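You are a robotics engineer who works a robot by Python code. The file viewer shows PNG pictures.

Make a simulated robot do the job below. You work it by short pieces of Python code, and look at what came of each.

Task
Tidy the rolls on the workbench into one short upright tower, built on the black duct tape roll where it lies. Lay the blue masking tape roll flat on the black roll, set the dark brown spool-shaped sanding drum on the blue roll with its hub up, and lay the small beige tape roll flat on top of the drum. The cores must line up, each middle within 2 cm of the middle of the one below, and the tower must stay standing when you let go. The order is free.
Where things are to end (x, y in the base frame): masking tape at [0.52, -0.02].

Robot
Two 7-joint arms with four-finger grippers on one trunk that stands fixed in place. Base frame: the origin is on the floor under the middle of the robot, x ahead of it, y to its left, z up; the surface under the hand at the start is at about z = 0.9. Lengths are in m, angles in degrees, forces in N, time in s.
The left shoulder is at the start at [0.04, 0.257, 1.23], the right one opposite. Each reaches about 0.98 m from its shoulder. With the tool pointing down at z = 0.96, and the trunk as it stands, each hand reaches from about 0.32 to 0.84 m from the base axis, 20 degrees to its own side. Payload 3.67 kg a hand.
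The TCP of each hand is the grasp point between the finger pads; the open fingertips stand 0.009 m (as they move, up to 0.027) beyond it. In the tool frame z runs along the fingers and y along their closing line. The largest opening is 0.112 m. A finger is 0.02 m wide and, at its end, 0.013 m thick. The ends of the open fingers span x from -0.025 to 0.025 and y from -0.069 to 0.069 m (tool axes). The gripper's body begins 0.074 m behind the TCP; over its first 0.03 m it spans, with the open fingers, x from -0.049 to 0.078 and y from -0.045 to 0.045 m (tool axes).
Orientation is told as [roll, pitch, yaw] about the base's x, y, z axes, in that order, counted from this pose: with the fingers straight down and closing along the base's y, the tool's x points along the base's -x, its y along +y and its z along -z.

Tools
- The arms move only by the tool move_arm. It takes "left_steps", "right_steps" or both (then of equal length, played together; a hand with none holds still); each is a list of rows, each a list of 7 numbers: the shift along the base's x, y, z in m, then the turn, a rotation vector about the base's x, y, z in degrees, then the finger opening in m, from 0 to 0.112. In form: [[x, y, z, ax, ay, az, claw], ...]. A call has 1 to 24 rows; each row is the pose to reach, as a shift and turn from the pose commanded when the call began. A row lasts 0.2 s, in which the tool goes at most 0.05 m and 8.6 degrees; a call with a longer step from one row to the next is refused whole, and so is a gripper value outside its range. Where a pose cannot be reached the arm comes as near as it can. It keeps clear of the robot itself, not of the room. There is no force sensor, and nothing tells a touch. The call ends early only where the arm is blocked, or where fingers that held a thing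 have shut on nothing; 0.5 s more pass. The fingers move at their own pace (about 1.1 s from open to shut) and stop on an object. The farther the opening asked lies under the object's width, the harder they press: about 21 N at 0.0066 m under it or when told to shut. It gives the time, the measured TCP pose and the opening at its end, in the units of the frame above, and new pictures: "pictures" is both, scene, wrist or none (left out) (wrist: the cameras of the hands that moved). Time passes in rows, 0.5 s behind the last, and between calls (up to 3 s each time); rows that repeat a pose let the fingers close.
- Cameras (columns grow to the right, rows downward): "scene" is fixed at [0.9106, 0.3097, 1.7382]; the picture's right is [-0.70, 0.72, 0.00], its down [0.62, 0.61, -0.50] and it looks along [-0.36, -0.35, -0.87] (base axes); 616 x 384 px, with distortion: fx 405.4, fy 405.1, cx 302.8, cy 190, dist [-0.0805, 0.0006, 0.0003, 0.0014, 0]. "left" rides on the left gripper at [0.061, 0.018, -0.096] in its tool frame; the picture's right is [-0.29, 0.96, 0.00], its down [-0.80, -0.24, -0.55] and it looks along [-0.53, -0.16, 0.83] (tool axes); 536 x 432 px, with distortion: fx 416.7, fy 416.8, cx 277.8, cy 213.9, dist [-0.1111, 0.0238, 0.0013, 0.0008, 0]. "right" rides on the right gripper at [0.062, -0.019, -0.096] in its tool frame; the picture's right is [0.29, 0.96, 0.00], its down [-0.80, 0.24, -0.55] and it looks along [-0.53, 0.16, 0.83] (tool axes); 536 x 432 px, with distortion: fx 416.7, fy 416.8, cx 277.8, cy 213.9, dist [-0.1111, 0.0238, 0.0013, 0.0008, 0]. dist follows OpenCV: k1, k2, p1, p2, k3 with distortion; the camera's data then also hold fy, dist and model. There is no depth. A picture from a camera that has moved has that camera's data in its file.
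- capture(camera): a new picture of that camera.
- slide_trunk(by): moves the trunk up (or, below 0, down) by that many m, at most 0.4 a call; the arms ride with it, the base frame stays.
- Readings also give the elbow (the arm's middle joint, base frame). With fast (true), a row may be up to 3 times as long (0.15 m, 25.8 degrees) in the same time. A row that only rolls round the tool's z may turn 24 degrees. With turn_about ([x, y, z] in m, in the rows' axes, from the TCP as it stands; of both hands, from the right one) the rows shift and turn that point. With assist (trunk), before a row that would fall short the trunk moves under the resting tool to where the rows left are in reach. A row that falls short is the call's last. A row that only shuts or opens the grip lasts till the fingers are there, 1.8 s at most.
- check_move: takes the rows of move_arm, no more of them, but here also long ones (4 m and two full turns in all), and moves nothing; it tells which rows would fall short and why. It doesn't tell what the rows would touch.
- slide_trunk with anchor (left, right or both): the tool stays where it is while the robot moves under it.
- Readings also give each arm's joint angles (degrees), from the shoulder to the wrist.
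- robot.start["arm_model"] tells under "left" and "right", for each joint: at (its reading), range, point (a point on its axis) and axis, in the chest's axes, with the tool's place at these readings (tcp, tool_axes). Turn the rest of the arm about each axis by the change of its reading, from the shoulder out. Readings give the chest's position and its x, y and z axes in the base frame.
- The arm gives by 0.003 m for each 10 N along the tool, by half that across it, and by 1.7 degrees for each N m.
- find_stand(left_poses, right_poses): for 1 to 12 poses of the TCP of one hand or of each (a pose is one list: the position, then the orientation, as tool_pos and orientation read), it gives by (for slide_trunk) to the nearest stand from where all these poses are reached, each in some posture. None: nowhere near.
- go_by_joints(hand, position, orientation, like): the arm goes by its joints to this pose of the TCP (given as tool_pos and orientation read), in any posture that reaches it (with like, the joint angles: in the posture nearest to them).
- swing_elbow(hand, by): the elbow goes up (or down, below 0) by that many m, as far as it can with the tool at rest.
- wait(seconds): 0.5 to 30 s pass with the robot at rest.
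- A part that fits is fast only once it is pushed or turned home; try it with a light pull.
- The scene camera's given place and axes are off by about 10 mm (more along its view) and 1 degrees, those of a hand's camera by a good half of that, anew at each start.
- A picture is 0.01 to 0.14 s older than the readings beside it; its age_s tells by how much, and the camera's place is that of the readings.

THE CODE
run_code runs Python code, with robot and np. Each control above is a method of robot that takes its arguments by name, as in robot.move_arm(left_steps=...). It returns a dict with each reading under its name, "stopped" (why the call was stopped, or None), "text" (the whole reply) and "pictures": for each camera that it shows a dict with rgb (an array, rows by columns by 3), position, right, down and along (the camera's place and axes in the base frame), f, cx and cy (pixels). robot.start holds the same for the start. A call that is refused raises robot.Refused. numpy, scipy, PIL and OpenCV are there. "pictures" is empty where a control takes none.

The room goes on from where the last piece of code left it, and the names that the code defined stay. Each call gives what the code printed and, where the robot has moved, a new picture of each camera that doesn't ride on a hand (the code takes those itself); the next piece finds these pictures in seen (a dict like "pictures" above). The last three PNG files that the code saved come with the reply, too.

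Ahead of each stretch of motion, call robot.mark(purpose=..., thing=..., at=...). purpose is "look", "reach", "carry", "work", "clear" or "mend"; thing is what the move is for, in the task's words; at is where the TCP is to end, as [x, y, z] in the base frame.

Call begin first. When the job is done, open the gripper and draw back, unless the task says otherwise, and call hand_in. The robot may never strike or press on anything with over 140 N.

Request:
begin()

```text
The code runs in /workdir/runs/start0.
clock: 0.0
left_tool_pos: [0.589, 0.24, 1.1666]
left_orientation: [0.1, -0.1, 0.0]
left_grip_width: 0.112
left_joint angles: [95.6, 47.3, -75.5, 92.8, -85.3, 108.2, -133.3]
left_elbow: [0.3001, 0.4952, 1.2638]
right_tool_pos: [0.5702, -0.2733, 1.1756]
right_orientation: [-0.1, 0.1, 0.0]
right_grip_width: 0.1119
right_joint angles: [98.0, 52.8, -77.2, 96.0, -83.0, 108.3, -135.0]
right_elbow: [0.2766, -0.5163, 1.2684]
trunk travel left (down, up): [-0.351, 0.163]
chest position: [0.0068, -0.0003, 1.2295]
chest axes: [[1.0, 0.0, -0.005], [0.0, 1.0, 0.0001], [0.005, -0.0001, 1.0]]
at 0 s; pictures: scene
```

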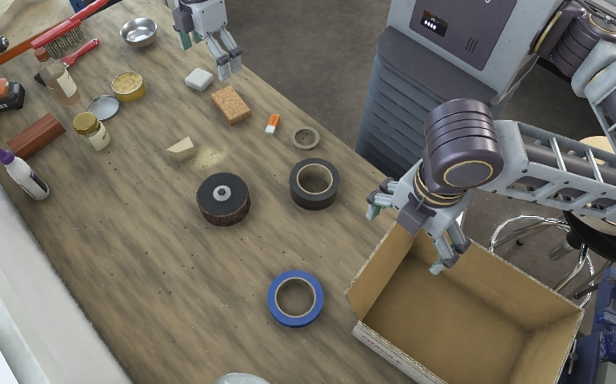

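```python
import cv2
from PIL import Image
print(robot.start.keys())
P={}
for c in ['scene','left','right']:
    r=robot.capture(camera=c)
    P[c]=r['pictures'][c]
    print(c,{k:v for k,v in P[c].items() if k!='rgb'})
im=Image.fromarray(P['scene']['rgb'])
im.crop((160,100,400,350)).resize((1200,1250),Image.LANCZOS).save('s.png')
Image.fromarray(P['left']['rgb']).resize((1072,864),Image.LANCZOS).save('l.png')
Image.fromarray(P['right']['rgb']).resize((1072,864),Image.LANCZOS).save('r.png')
print(robot.start['arm_model'])
```

```text
dict_keys(['stopped', 'text', 'clock', 'left_tool_pos', 'left_orientation', 'left_grip_width', 'left_joint angles', 'left_elbow', 'right_tool_pos', 'right_orientation', 'right_grip_width', 'right_joint angles', 'right_elbow', 'trunk travel left (down, up)', 'chest position', 'chest axes', 'pictures', 'arm_model'])
scene {'position': array([0.9106, 0.3097, 1.7382]), 'right': array([-0.6982,  0.716 ,  0.    ]), 'down': array([ 0.6207,  0.6053, -0.4984]), 'along': array([-0.3568, -0.348 , -0.8669]), 'f': 405.4, 'cx': 302.8, 'cy': 190.0, 'fy': 405.1, 'dist': array([-0.0805,  0.0006,  0.0003,  0.0014,  0.    ]), 'model': 'radial', 'age_s': 0.03}
left {'position': array([0.5284, 0.2579, 1.2631]), 'right': array([ 2.878e-01,  9.577e-01, -9.000e-04]), 'down': array([ 0.798 , -0.2393,  0.5531]), 'along': array([ 0.5294, -0.1599, -0.8331]), 'f': 416.7, 'cx': 277.8, 'cy': 213.9, 'fy': 416.8, 'dist': array([-0.1111,  0.0238,  0.0013,  0.0008,  0.    ]), 'model': 'radial', 'age_s': 0.023}
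right {'position': array([ 0.5099, -0.2915,  1.2717]), 'right': array([-2.865e-01,  9.581e-01, -2.000e-04]), 'down': array([0.7988, 0.239 , 0.5522]), 'along': array([ 0.5291,  0.158 , -0.8338]), 'f': 416.7, 'cx': 277.8, 'cy': 213.9, 'fy': 416.8, 'dist': array([-0.1111,  0.0238,  0.0013,  0.0008,  0.    ]), 'model': 'radial', 'age_s': 0.023}
{'left': {'at': [95.58, 47.34, -75.53, 92.76, -85.27, 108.15, -133.32], 'range': [[-66.0, 170.0], [-23.0, 147.0], [-147.0, 147.0], [2.0, 144.0], [-164.0, 164.0], [-115.0, 115.0], [-172.0, 172.0]], 'point': [[0.0339, 0.1813, 0.0011], [0.0339, 0.2567, 0.0011], [0.105, 0.3343, 0.0083], [0.2929, 0.494, 0.0357], [0.3988, 0.4284, 0.0791], [0.5753, 0.2407, 0.1654], [0.5758, 0.2407, 0.1104]], 'axis': [[0.0, -1.0, 0.0001], [-0.1021, 0.0001, 0.9948], [-0.6741, -0.7354, -0.0691], [0.2817, -0.1695, -0.9444], [-0.6496, 0.6907, -0.3177], [0.727, 0.6866, 0.0064], [-0.0091, 0.0004, 1.0]], 'slides': [False, False, False, False, False, False, False], 'tcp': [0.5773, 0.2407, -0.0561], 'tool_axes': [[-1.0, -0.0007, -0.0091], [-0.0007, 1.0, -0.0004], [0.0091, -0.0004, -1.0]]}, 'right': {'at': [98.0, 52.77, -77.17, 96.03, -82.99, 108.33, -135.03], 'range': [[-66.0, 170.0], [-23.0, 147.0], [-147.0, 147.0], [2.0, 144.0], [-164.0, 164.0], [-115.0, 115.0], [-172.0, 172.0]], 'point': [[0.0339, -0.1809, 0.0011], [0.0339, -0.2564, 0.0011], [0.097, -0.3403, 0.0103], [0.2681, -0.5171, 0.0425], [0.3754, -0.4551, 0.0875], [0.5573, -0.273, 0.1745], [0.5578, -0.2729, 0.1195]], 'axis': [[0.0, -1.0, 0.0001], [0.1441, -0.0001, -0.9896], [0.5987, -0.7962, 0.0873], [-0.3155, -0.1342, 0.9394], [0.6693, 0.6702, 0.3206], [-0.7061, 0.7081, -0.0061], [0.0089, 0.0002, -1.0]], 'slides': [False, False, False, False, False, False, False], 'tcp': [0.5593, -0.2729, -0.0469], 'tool_axes':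 [[-1.0, 0.0008, -0.0089], [0.0008, 1.0, 0.0002], [0.0089, 0.0002, -1.0]]}}
at 0 s; pictures: s.png, l.png, r.png
```

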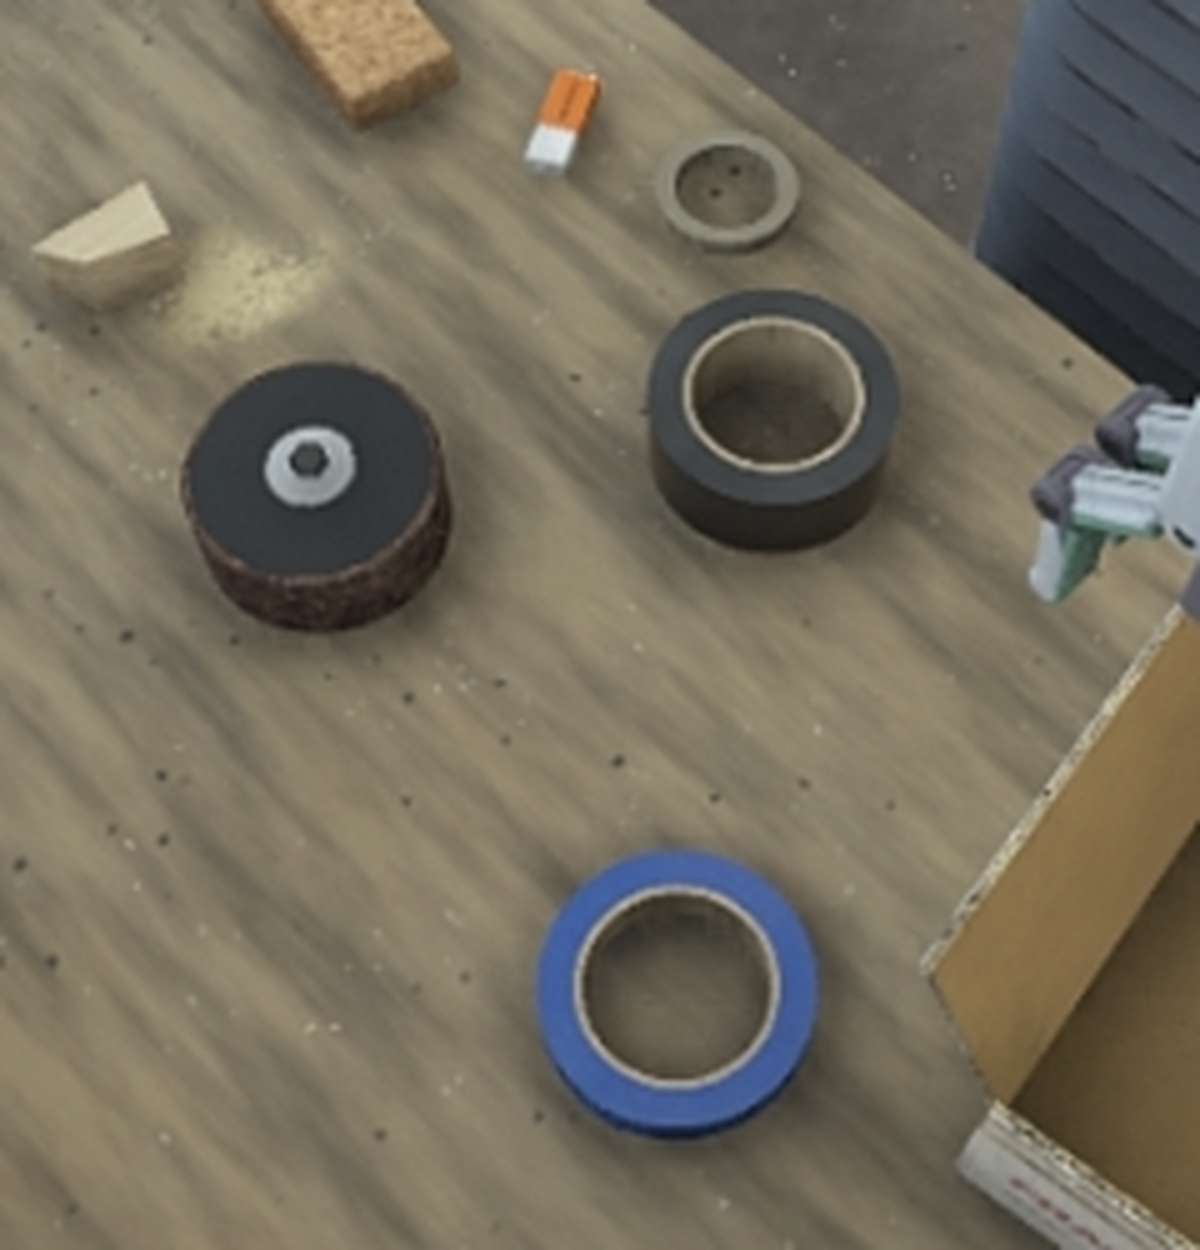

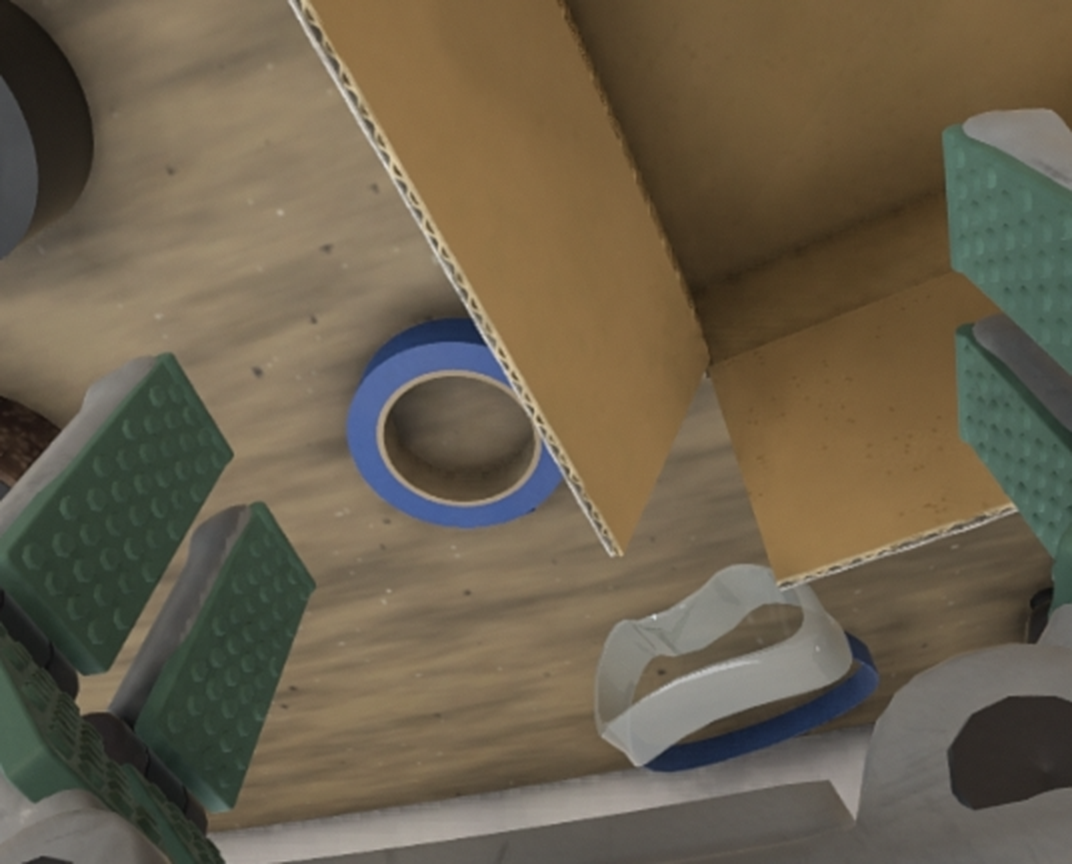

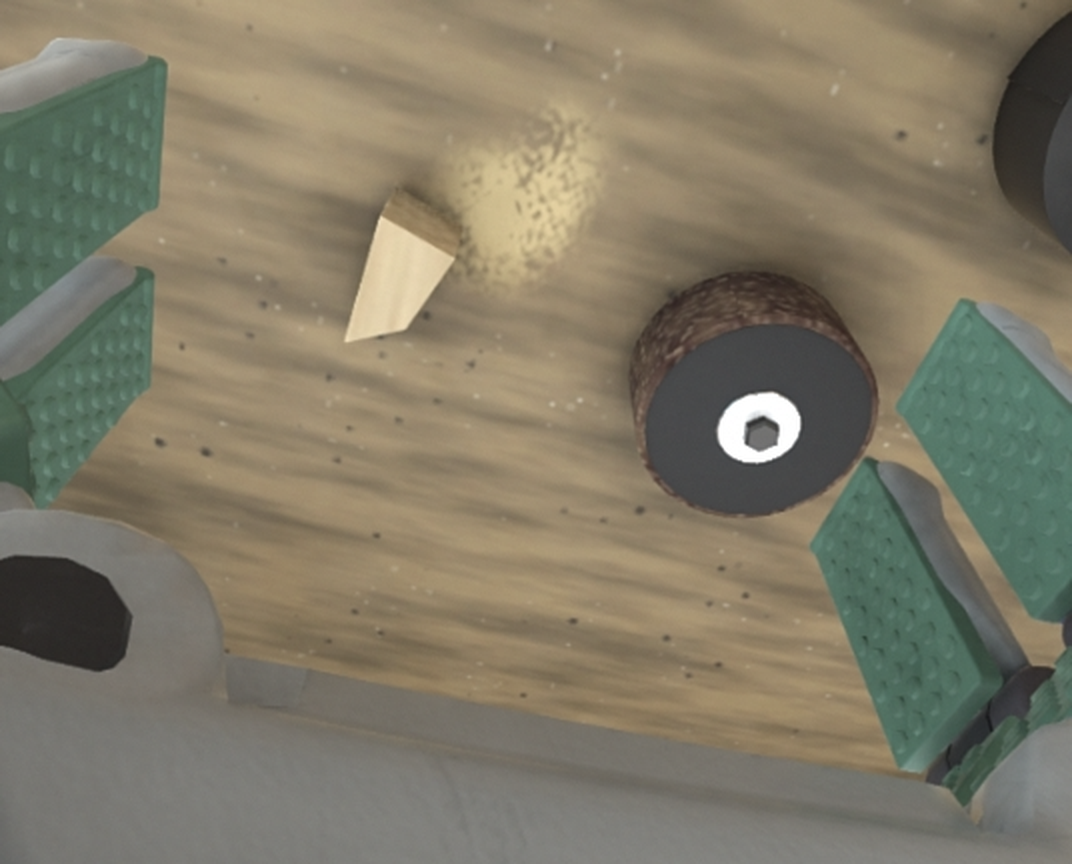

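```python
from scipy.optimize import least_squares
from scipy.spatial.transform import Rotation as Rot
def K(c): return np.array([[c['f'],0,c['cx']],[0,c['fy'],c['cy']],[0,0,1.]])
def Rm(c): 
    M=np.array([c['right'],c['down'],c['along']]); u,s,v=np.linalg.svd(M); return u@v
def rays(c,uv):
    uv=np.array(uv,float).reshape(-1,1,2)
    n=cv2.undistortPointsIter(uv,K(c),np.array(c['dist']),None,None,(3,50,1e-9)).reshape(-1,2)
    d=np.c_[n,np.ones(len(n))]@Rm(c); return d/np.linalg.norm(d,axis=1)[:,None]
def onz(c,uv,z):
    d=rays(c,uv); p=np.array(c['position']); return p+d*((z-p[2])/d[:,2])[:,None]
def proj(c,X):
    X=(np.array(X,float).reshape(-1,3)-c['position'])@Rm(c).T
    return cv2.projectPoints(X,np.zeros(3),np.zeros(3),K(c),np.array(c['dist']))[0].reshape(-1,2)
def tri(obs):
    A=np.zeros((3,3));b=np.zeros(3)
    for c,uv in obs:
        d=rays(c,uv)[0];M=np.eye(3)-np.outer(d,d);A+=M;b+=M@c['position']
    X=np.linalg.solve(A,b)
    return X,[np.round(proj(c,X)[0]-uv,1) for c,uv in obs]
S=lambda u,v:np.array([160+(u+.5)/5-.5,100+(v+.5)/5-.5])
H=lambda u,v:np.array([(u+.5)/2-.5,(v+.5)/2-.5])
np.set_printoptions(precision=4,suppress=True)
print('drum hub',tri([(P['scene'],S(309,458)),(P['right'],H(762,434))]))
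print('drum washer',tri([(P['scene'],S(310,466)),(P['right'],H(759,427))]))
print('wedge',tri([(P['scene'],S(33,250)),(P['right'],H(346,342))]))
print('wedge',tri([(P['scene'],S(144,181)),(P['right'],H(382,216))]))
print('wedge',tri([(P['scene'],S(171,233)),(P['right'],H(455,257))]))
print('blue',tri([(P['scene'],S(677,988)),(P['left'],H(460,438))]))
print('speck',tri([(P['scene'],S(618,761)),(P['left'],H(258,372))]))
print('speck',tri([(P['scene'],S(714,797)),(P['left'],H(313,319))]))
print('speck',tri([(P['scene'],S(803,783)),(P['left'],H(326,248))]))
print('speck',tri([(P['scene'],S(575,377)),(P['right'],H(901,134))]))
print('flap',tri([(P['scene'],S(925,968)),(P['left'],H(617,555))]))
def circ(c,uv,z):
    X=onz(c,uv,z)[:,:2]
    r=least_squares(lambda p:np.linalg.norm(X-p[:2],axis=1)-p[2],[*X.mean(0),.05]); return r.x,r.fun.std()
print('black',circ(P['scene'],[S(649,395),S(899,398),S(775,289),S(775,503)],.95))
print('black in',circ(P['scene'],[S(684,395),S(865,398),S(775,317),S(775,473)],.95))
print('blue',circ(P['scene'],[S(537,988),S(818,988),S(677,849),S(677,1127)],.925))
print('blue in',circ(P['scene'],[S(582,988),S(773,988),S(677,893),S(677,1082)],.925))
print('drum',circ(P['scene'],[S(181,485),S(446,460),S(320,360),S(305,584)],.95))
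print('beige',circ(P['scene'],[S(656,187),S(799,187),S(728,129),S(728,245)],.912))
print('beige in',circ(P['scene'],[S(675,187),S(779,187),S(728,144),S(728,229)],.912))
```

```text
drum hub (array([ 0.7055, -0.1362,  0.9367]), [array([ 4.4, -0.2]), array([-8.5,  5.7])])
drum washer (array([ 0.706 , -0.1363,  0.9299]), [array([ 4.5, -0.2]), array([-8.6,  5.7])])
wedge (array([ 0.7239, -0.3415,  0.9143]), [array([3. , 0.9]), array([-6.6,  4. ])])
wedge (array([ 0.6569, -0.3362,  0.9136]), [array([3.1, 0.6]), array([-7.4,  4.8])])
wedge (array([ 0.6671, -0.3001,  0.9136]), [array([3.3, 0.5]), array([-7.3,  4.9])])
blue (array([0.7585, 0.1361, 0.887 ]), [array([-0.7, -1. ]), array([ 2.2, -0.5])])
speck (array([0.698 , 0.0375, 0.8656]), [array([-0.6, -1.5]), array([ 3.5, -0.4])])
speck (array([0.6789, 0.0799, 0.8617]), [array([-0.8, -1.5]), array([ 3.6, -0.5])])
speck (array([0.6449, 0.1033, 0.8593]), [array([-0.9, -1.7]), array([ 4.2, -0.6])])
speck (array([ 0.5634, -0.1133,  0.8752]), [array([ 4.2, -1.4]), array([-9.9,  7.7])])
flap (array([0.7225, 0.2243, 1.0465]), [array([-1.2, -1.2]), array([ 3.9, -1.1])])
black (array([ 0.5453, -0.0096,  0.0572]), np.float64(0.00013927484800836985))
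black in (array([ 0.5454, -0.0092,  0.0415]), np.float64(0.00024086002521618723))
blue (array([0.7644, 0.1452, 0.0568]), np.float64(5.6751798007784343e-05))
blue in (array([0.7649, 0.1457, 0.0386]), np.float64(3.94219140972113e-05))
drum (array([ 0.7183, -0.1299,  0.0586]), np.float64(0.0009280045562633612))
beige (array([ 0.4545, -0.127 ,  0.0367]), np.float64(0.0002881916645476801))
beige in (array([ 0.4546, -0.1272,  0.0268]), np.float64(0.00031338457216924774))
at 0 s; pictures: none, as the robot has not moved
```

```python
def avg(c,n=8):
    L=[robot.capture(camera=c)['pictures'][c] for i in range(n)]
    p=dict(L[-1]); p['rgb']=np.mean([l['rgb'].astype(float) for l in L],0).round().astype(np.uint8); return p
for c in P: P[c]=avg(c)
def crop(p,box,s,name,gam=1.0):
    a=(255*(p['rgb']/255.)**gam).astype(np.uint8)
    im=Image.fromarray(a).crop(box); im=im.resize((im.width*s,im.height*s),Image.BICUBIC); im.save(name)
crop(P['right'],(305,125,450,270),8,'a.png',0.8)
crop(P['scene'],(188,165,258,235),14,'b.png',0.8)
crop(P['scene'],(0,0,616,384),3,'c.png')
```

```text
at 0 s; pictures: a.png, b.png, c.png
```

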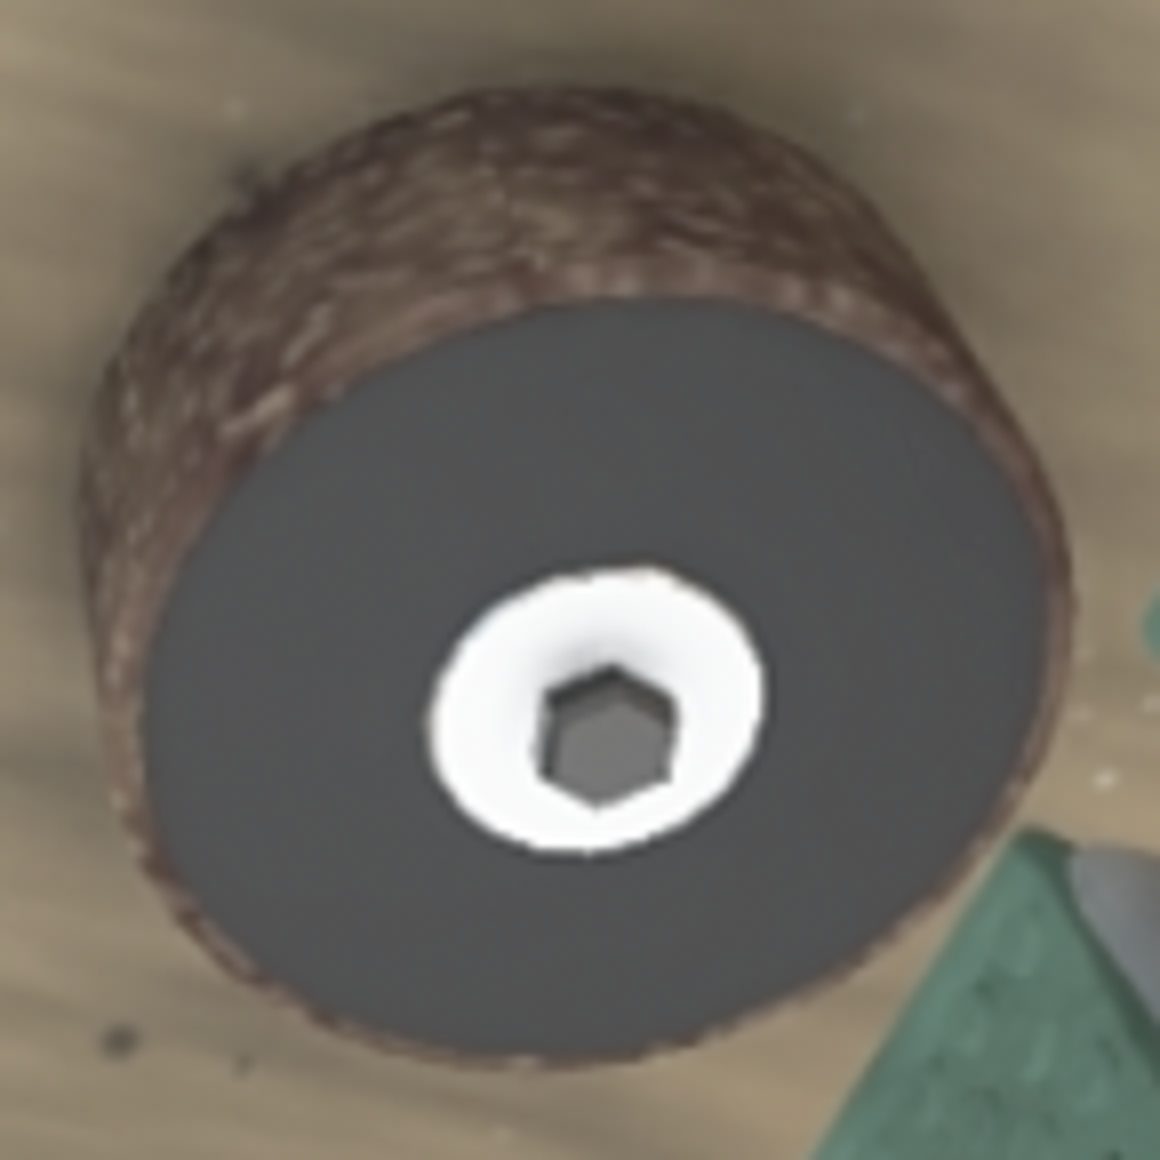

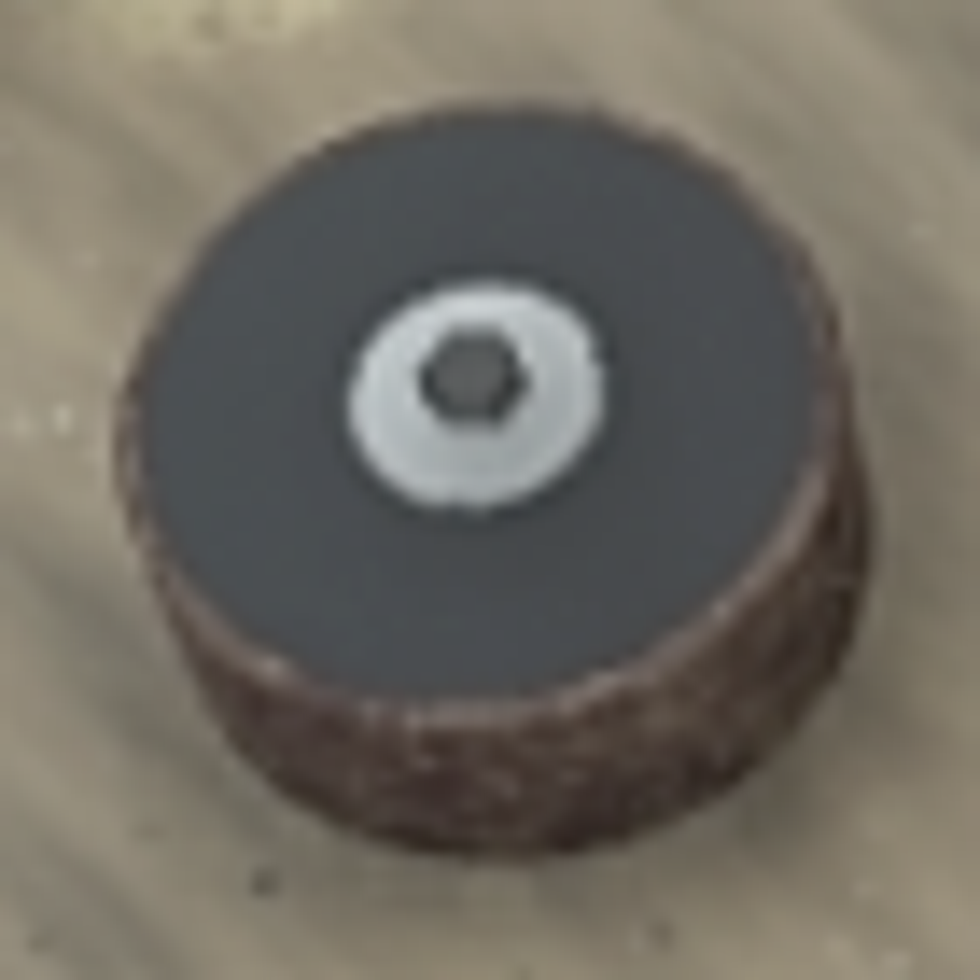

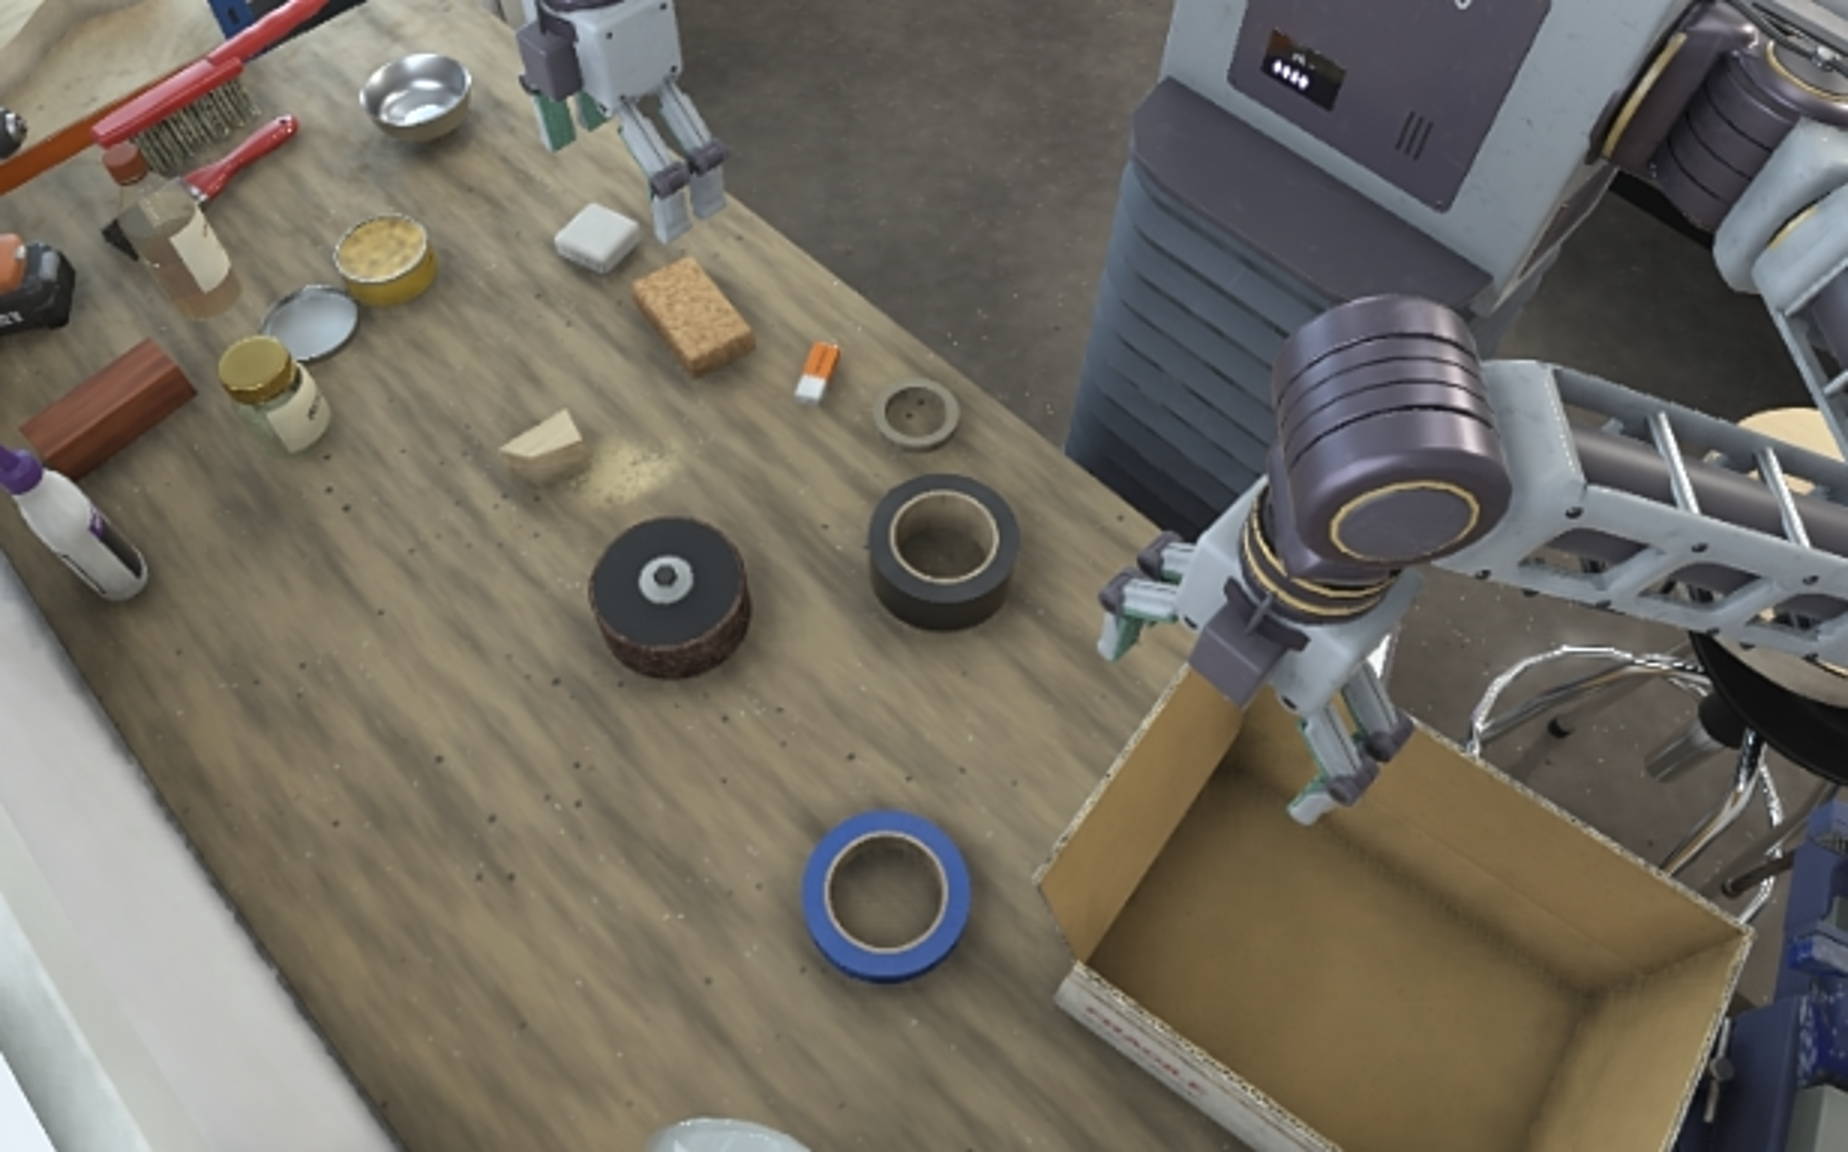

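```python
from PIL import ImageDraw
R0=np.diag([-1.,1,-1])
def toolR(o): return Rot.from_euler('xyz',o,degrees=True).as_matrix()@R0
st=robot.start
def pose(r,h): return np.array(r[h+'_tool_pos']),toolR(r[h+'_orientation'])
def overlay(p,box,s,name,pts=(),lines=(),gam=1.0):
    a=(255*(p['rgb']/255.)**gam).astype(np.uint8)
    im=Image.fromarray(a).crop(box); im=im.resize((im.width*s,im.height*s),Image.BICUBIC); d=ImageDraw.Draw(im)
    f=lambda q:((q[0]-box[0]+.5)*s-.5,(q[1]-box[1]+.5)*s-.5)
    for q in pts:
        x,y=f(q); d.ellipse((x-2,y-2,x+2,y+2),fill=(255,0,0))
    for l in lines: d.line([f(q) for q in l],fill=(255,255,0),width=1)
    if name: im.save(name)
    return im
tips=np.array([[x,y,.009] for y in (-.056,.056) for x in (-.025,-.005,.005,.025)])
tipo=tips*[1,69/56,1]
for h in ['left','right']:
    p,R=pose(st,h)
    overlay(P[h],(0,0,536,432),3,h+'.png',proj(P[h],p+tips@R.T))
p,R=pose(st,'right'); a=overlay(P['scene'],(165,10,255,100),10,None,proj(P['scene'],p+np.r_[tips,tipo]@R.T))
p,R=pose(st,'left'); b=overlay(P['scene'],(355,170,475,290),8,None,proj(P['scene'],p+np.r_[tips,tipo]@R.T))
im=Image.new('RGB',(1860,960)); im.paste(a,(0,0)); im.paste(b,(900,0)); im.save('c.png')
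```

```text
at 0 s; pictures: left.png, right.png, c.png
```

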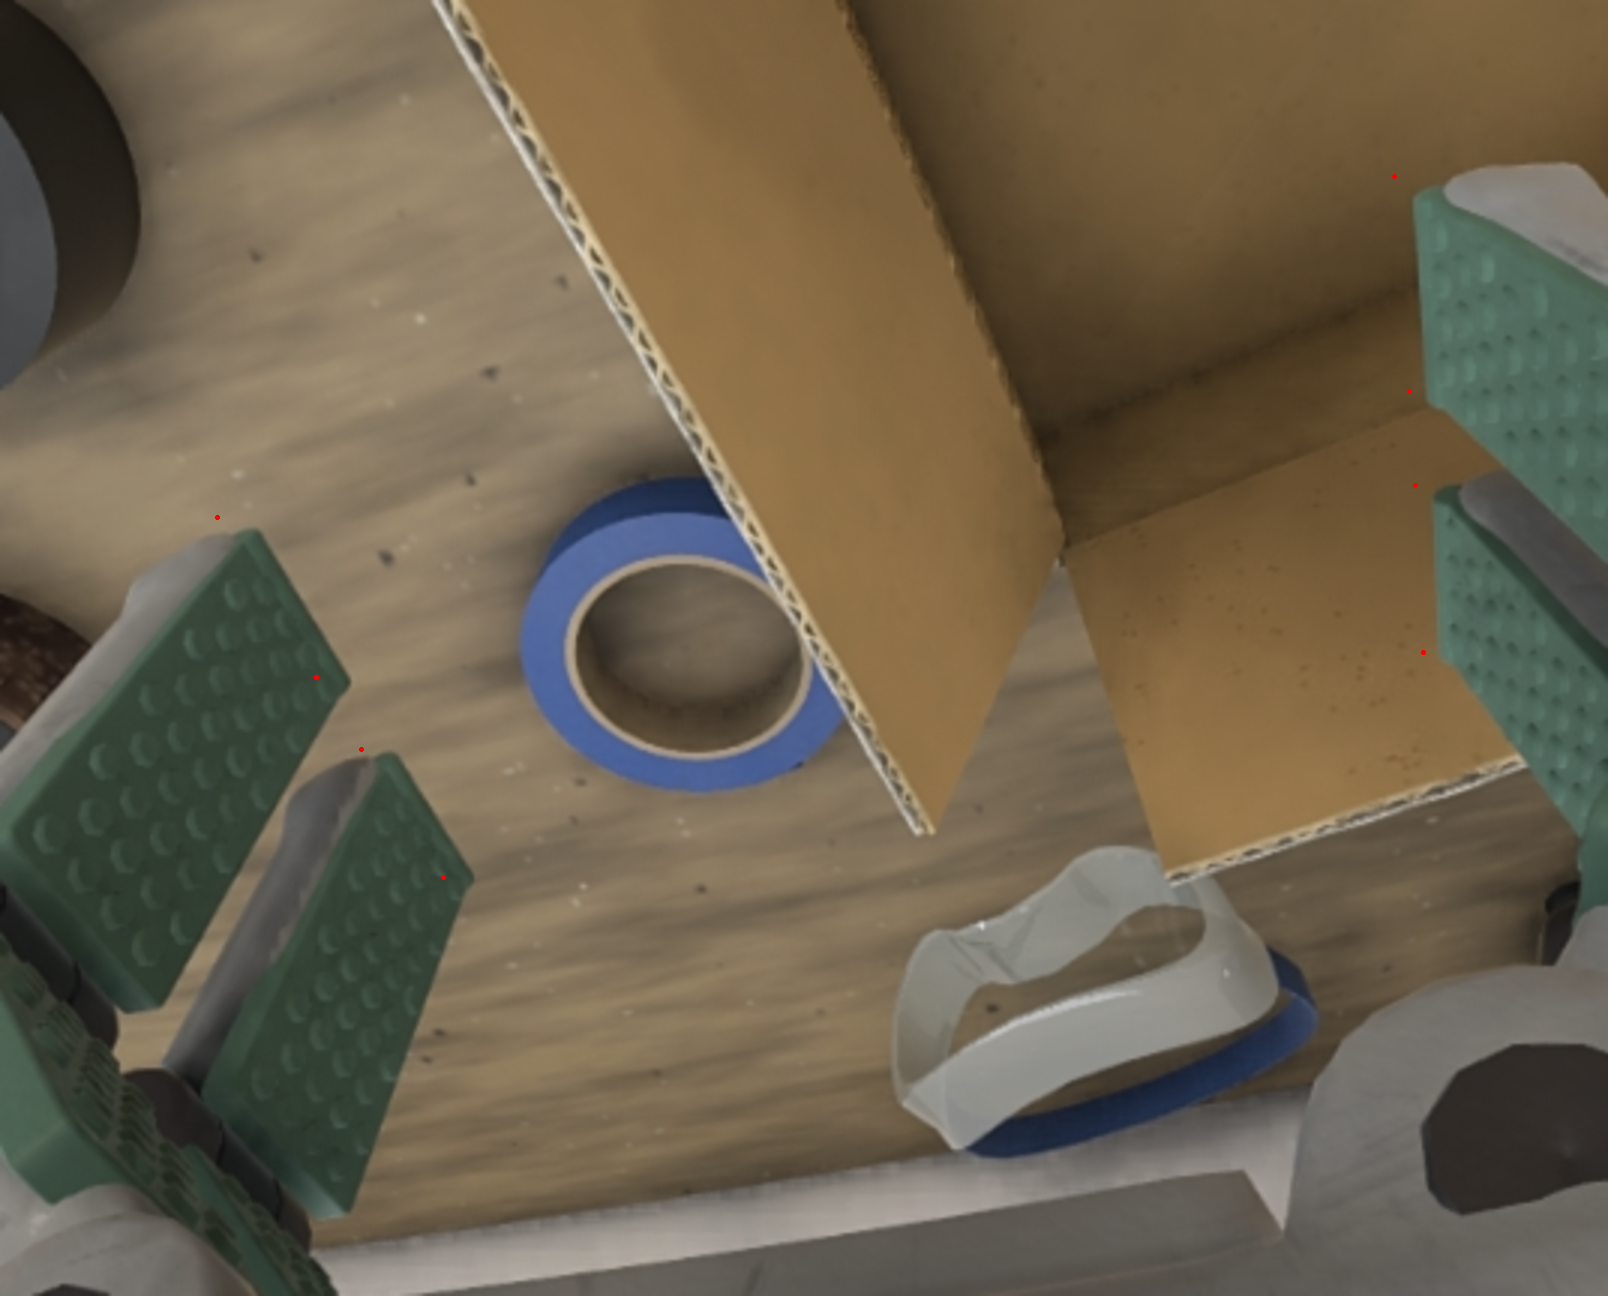

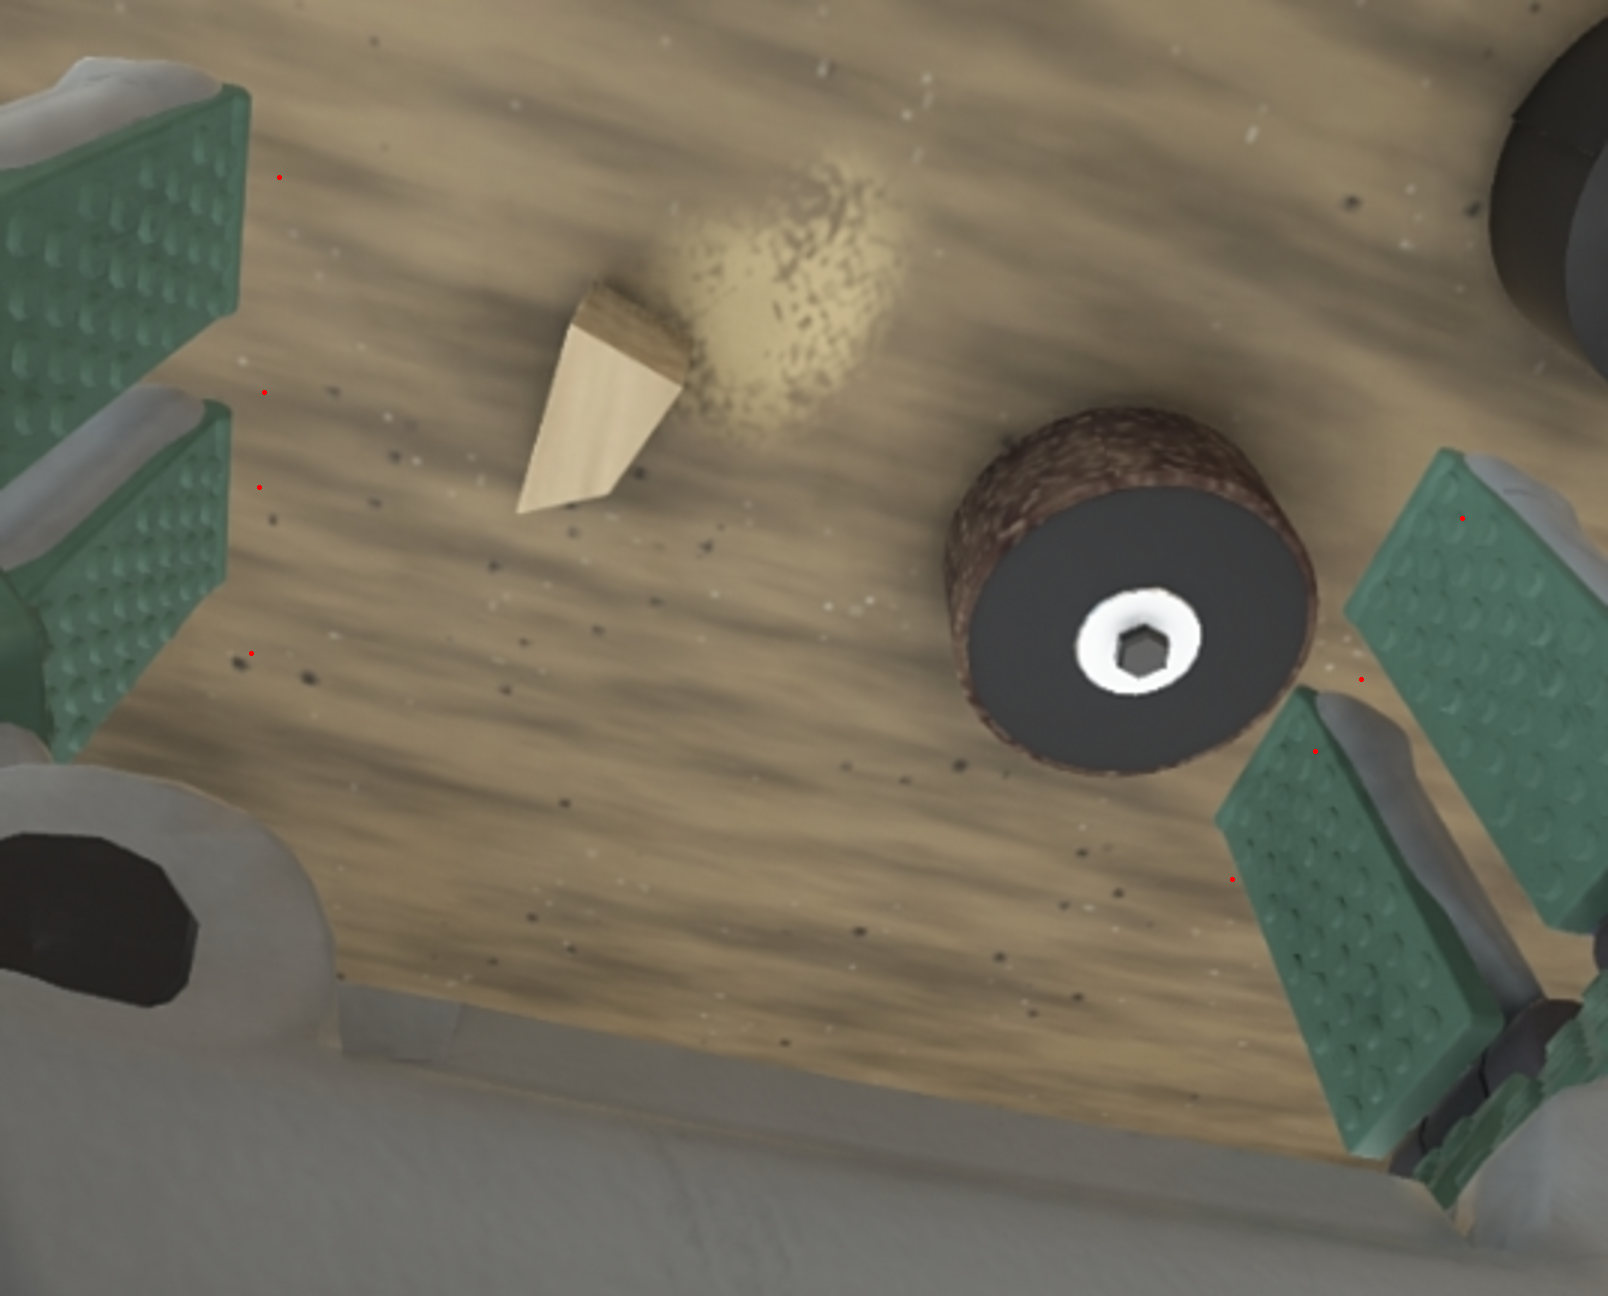

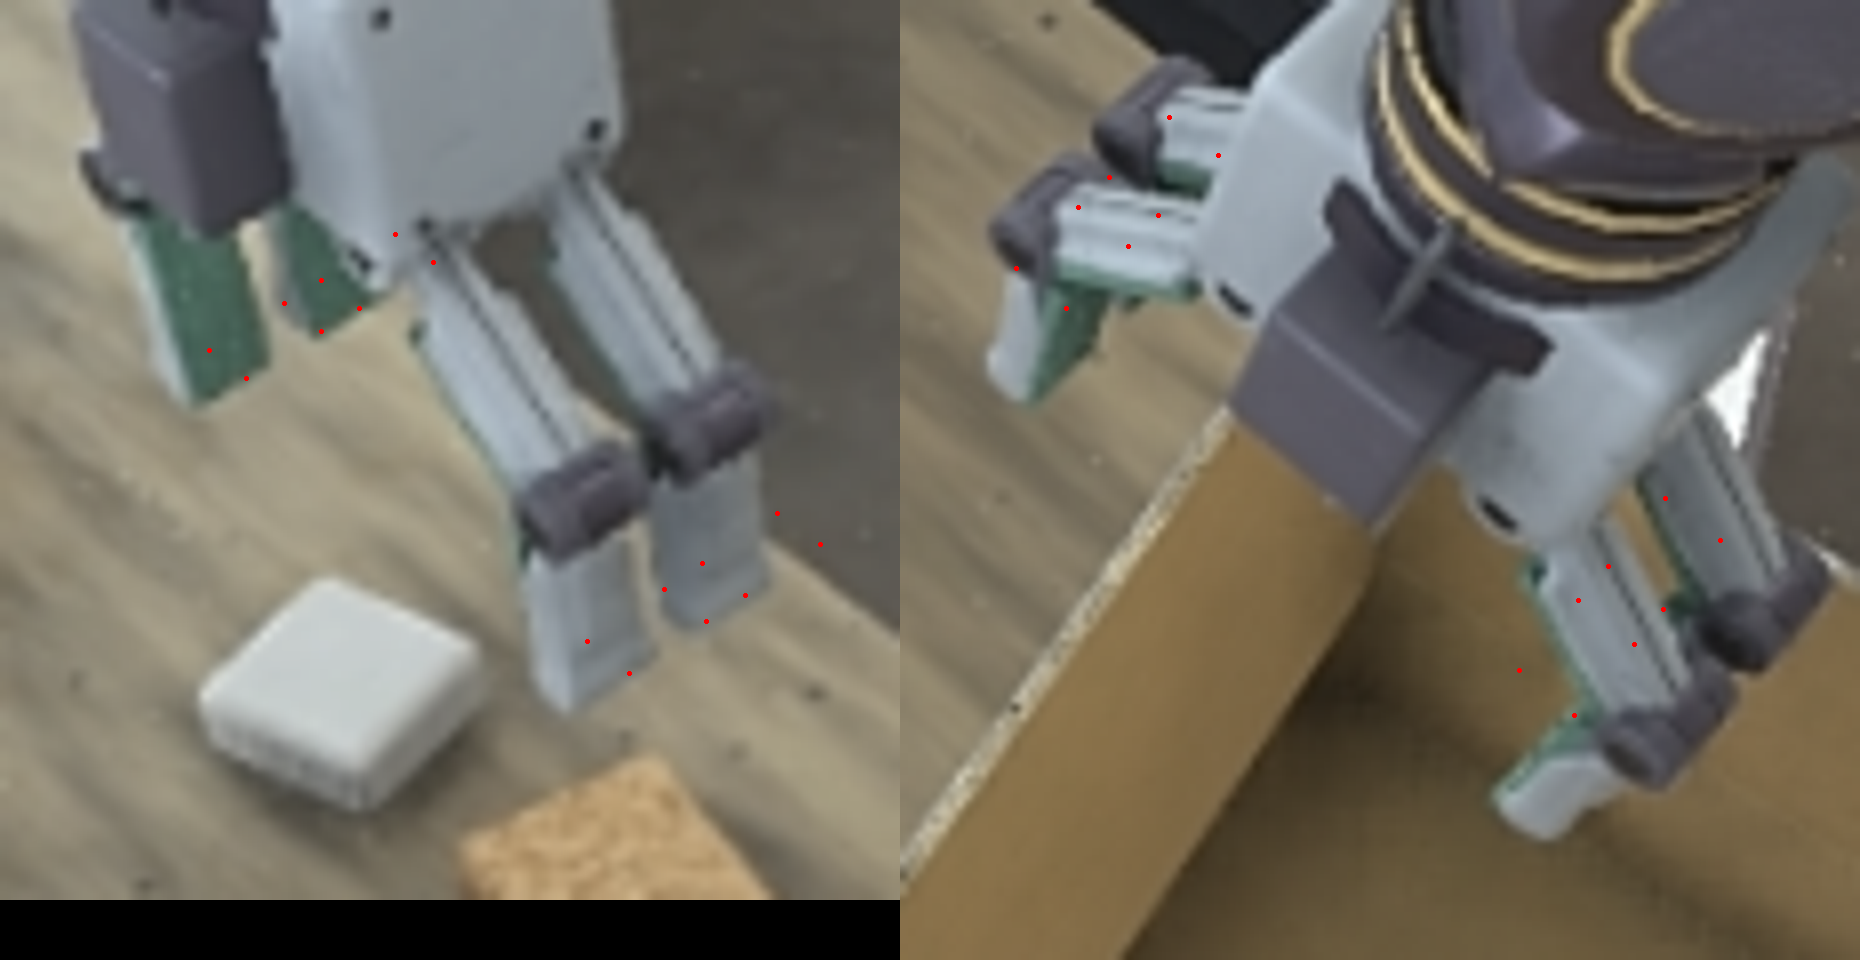

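```python
def Z(u,v,s,o=(0,0)): return np.array([o[0]+(u+.5)/s-.5,o[1]+(v+.5)/s-.5])
for c in P: P[c]['cam']=c
for h in ['left','right']: P[h]['tool']=pose(st,h)
CI={'scene':0,'left':1,'right':2}
cal=np.zeros(20); cal[18]=.88
def fix(p,x=None):
    x=cal if x is None else x
    e=x[6*CI[p['cam']]:][:6]; M=Rm(p); q=dict(p)
    q['position']=np.array(p['position'])+e[:3]@M
    M2=Rot.from_rotvec(e[3:]).as_matrix()@M
    q['right'],q['down'],q['along']=M2; return q
known=[] # (pic, X, uv, sigma, toolz)
def addk(pic,h,loc,uv,sg,r=st):
    p,R=pose(r,h); known.append((pic,p+np.array(loc)@R.T,np.array(uv),sg,R[:,2]))
loc=[[x,y,.009] for y in (-.056,.056) for x in (.025,.005,-.005,-.025)]
addk(P['left'],'left',loc,[Z(*q,3) for q in [(256,529),(352,684),(394,753),(475,880),(1413,195),(1428,403),(1433,492),(1441,657)]],1.0)
addk(P['right'],'right',loc,[Z(*q,3) for q in [(252,90),(238,311),(232,405),(227,579),(1443,448),(1342,611),(1298,686),(1214,820)]],1.0)
addk(P['scene'],'right',[[-.025,-.056,.009],[-.005,-.056,.009],[.005,-.056,.009]],[Z(*q,10,(165,10)) for q in [(196,410),(272,364),(313,341)]],.5)
addk(P['scene'],'right',[[x,.069,.009] for x in (-.025,-.005,.005,.025)],[Z(*q,10,(165,10)) for q in [(570,716),(655,662),(690,638),(772,587)]],1.5)
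addk(P['scene'],'left',[[-.025,-.056,.009],[-.025,.056,.009]],[Z(q[0]-900,q[1],8,(355,170)) for q in [(1030,406),(1491,797)]],.5)
pairs=[] # (picA, uvA, picB, uvB, on table?, sigma m)
man=[(P['scene'],np.array([S(618,761),S(714,797),S(803,783)]),P['left'],np.array([H(258,372),H(313,319),H(326,248)]),True,.001),
(P['scene'],np.array([S(575,377),S(127,636),Z(346,508,3),Z(329,490,3),Z(439,759,3)]),P['right'],np.array([H(901,134),Z(960,765,3),Z(309,678,3),Z(240,663,3),Z(859,931,3)]),True,.001),
(P['scene'],np.array([S(309,458),S(33,250),S(144,181),S(171,233)]),P['right'],np.array([H(762,434),H(346,342),H(382,216),H(455,257)]),False,.001),
(P['scene'],np.array([S(677,988),S(925,968)]),P['left'],np.array([H(460,438),H(617,555)]),False,.0015)]
pairs=list(man)
sig=np.r_[.01,.01,.015,[np.radians(1)]*3,([.006]*3+[np.radians(.6)]*3)*2]
def res(x,split=False):
    r=[x[:18]/sig,[(x[18]-.89)/.03,x[19]/.0007]]
    for pic,X,uv,sg,tz in known: r.append(((proj(fix(pic,x),X+tz*x[19])-uv)/sg).ravel())
    for a,ua,b,ub,t,sg in pairs:
        A,B=fix(a,x),fix(b,x)
        if t: r.append(((onz(A,ua,x[18])-onz(B,ub,x[18]))[:,:2]/sg).ravel())
        else:
            n=np.cross(rays(A,ua),rays(B,ub)); n/=np.linalg.norm(n,axis=1)[:,None]
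            r.append(n@(A['position']-B['position'])/sg)
    return r if split else np.concatenate(r)
def solve():
    global cal
    s=least_squares(res,cal,x_scale=.01,loss='soft_l1',f_scale=2); cal=s.x
    sd=np.sqrt(np.diag(np.linalg.inv(s.jac.T@s.jac)))
    for c,i in CI.items(): print(c,cal[6*i:6*i+3],np.degrees(cal[6*i+3:6*i+6]),'sd',sd[6*i:6*i+3],np.degrees(sd[6*i+3:6*i+6]))
    print('table',cal[18:],sd[18:]); print([round(float(np.sqrt(np.mean(np.square(q)))),2) for q in res(cal,True)])
solve()
def rect(p,z,xr=(.38,1.1),yr=(-.55,.35),d=.001):
    xs=np.arange(*xr,d); ys=np.arange(*yr,d); G=np.stack(np.meshgrid(xs,ys,indexing='ij'),-1)
    X=np.c_[G.reshape(-1,2),np.full(G.shape[0]*G.shape[1],z)]; q=fix(p)
    C=(X-q['position'])@Rm(q).T; n=C[:,:2]/C[:,2:]; r2=(n**2).sum(1); k1,k2,p1,p2,_=q['dist']
    g=1+k1*r2+k2*r2**2
    u=(n[:,0]*g+2*p1*n[:,0]*n[:,1]+p2*(r2+2*n[:,0]**2))*q['f']+q['cx']; v=(n[:,1]*g+p1*(r2+2*n[:,1]**2)+2*p2*n[:,0]*n[:,1])*q['fy']+q['cy']
    bad=(C[:,2]<.01)|(r2>1.5); u[bad]=-10
    return cv2.remap(p['rgb'],u.reshape(G.shape[:2]).astype(np.float32),v.reshape(G.shape[:2]).astype(np.float32),cv2.INTER_CUBIC)
for c in P: Image.fromarray(rect(P[c],cal[18])).save(c+'.png')
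```

```text
scene [ 0.0057 -0.0082  0.0214] [-0.7164 -0.3918  1.2682] sd [0.0035 0.0031 0.0021] [0.2438 0.2655 0.1152]
left [-0.0016 -0.0009 -0.0023] [ 0.056   0.5099 -0.0877] sd [0.0005 0.0007 0.0006] [0.2357 0.1834 0.117 ]
right [0.0024 0.0066 0.0008] [0.3125 0.0205 0.2201] sd [0.0008 0.0006 0.0006] [0.2046 0.2974 0.096 ]
table [0.898 0.   ] [0.002  0.0007]
[0.67, 0.19, 0.36, 0.47, 0.35, 0.37, 0.32, 0.24, 0.43, 0.58, 0.32]
at 0 s; pictures: scene.png, left.png, right.png
```

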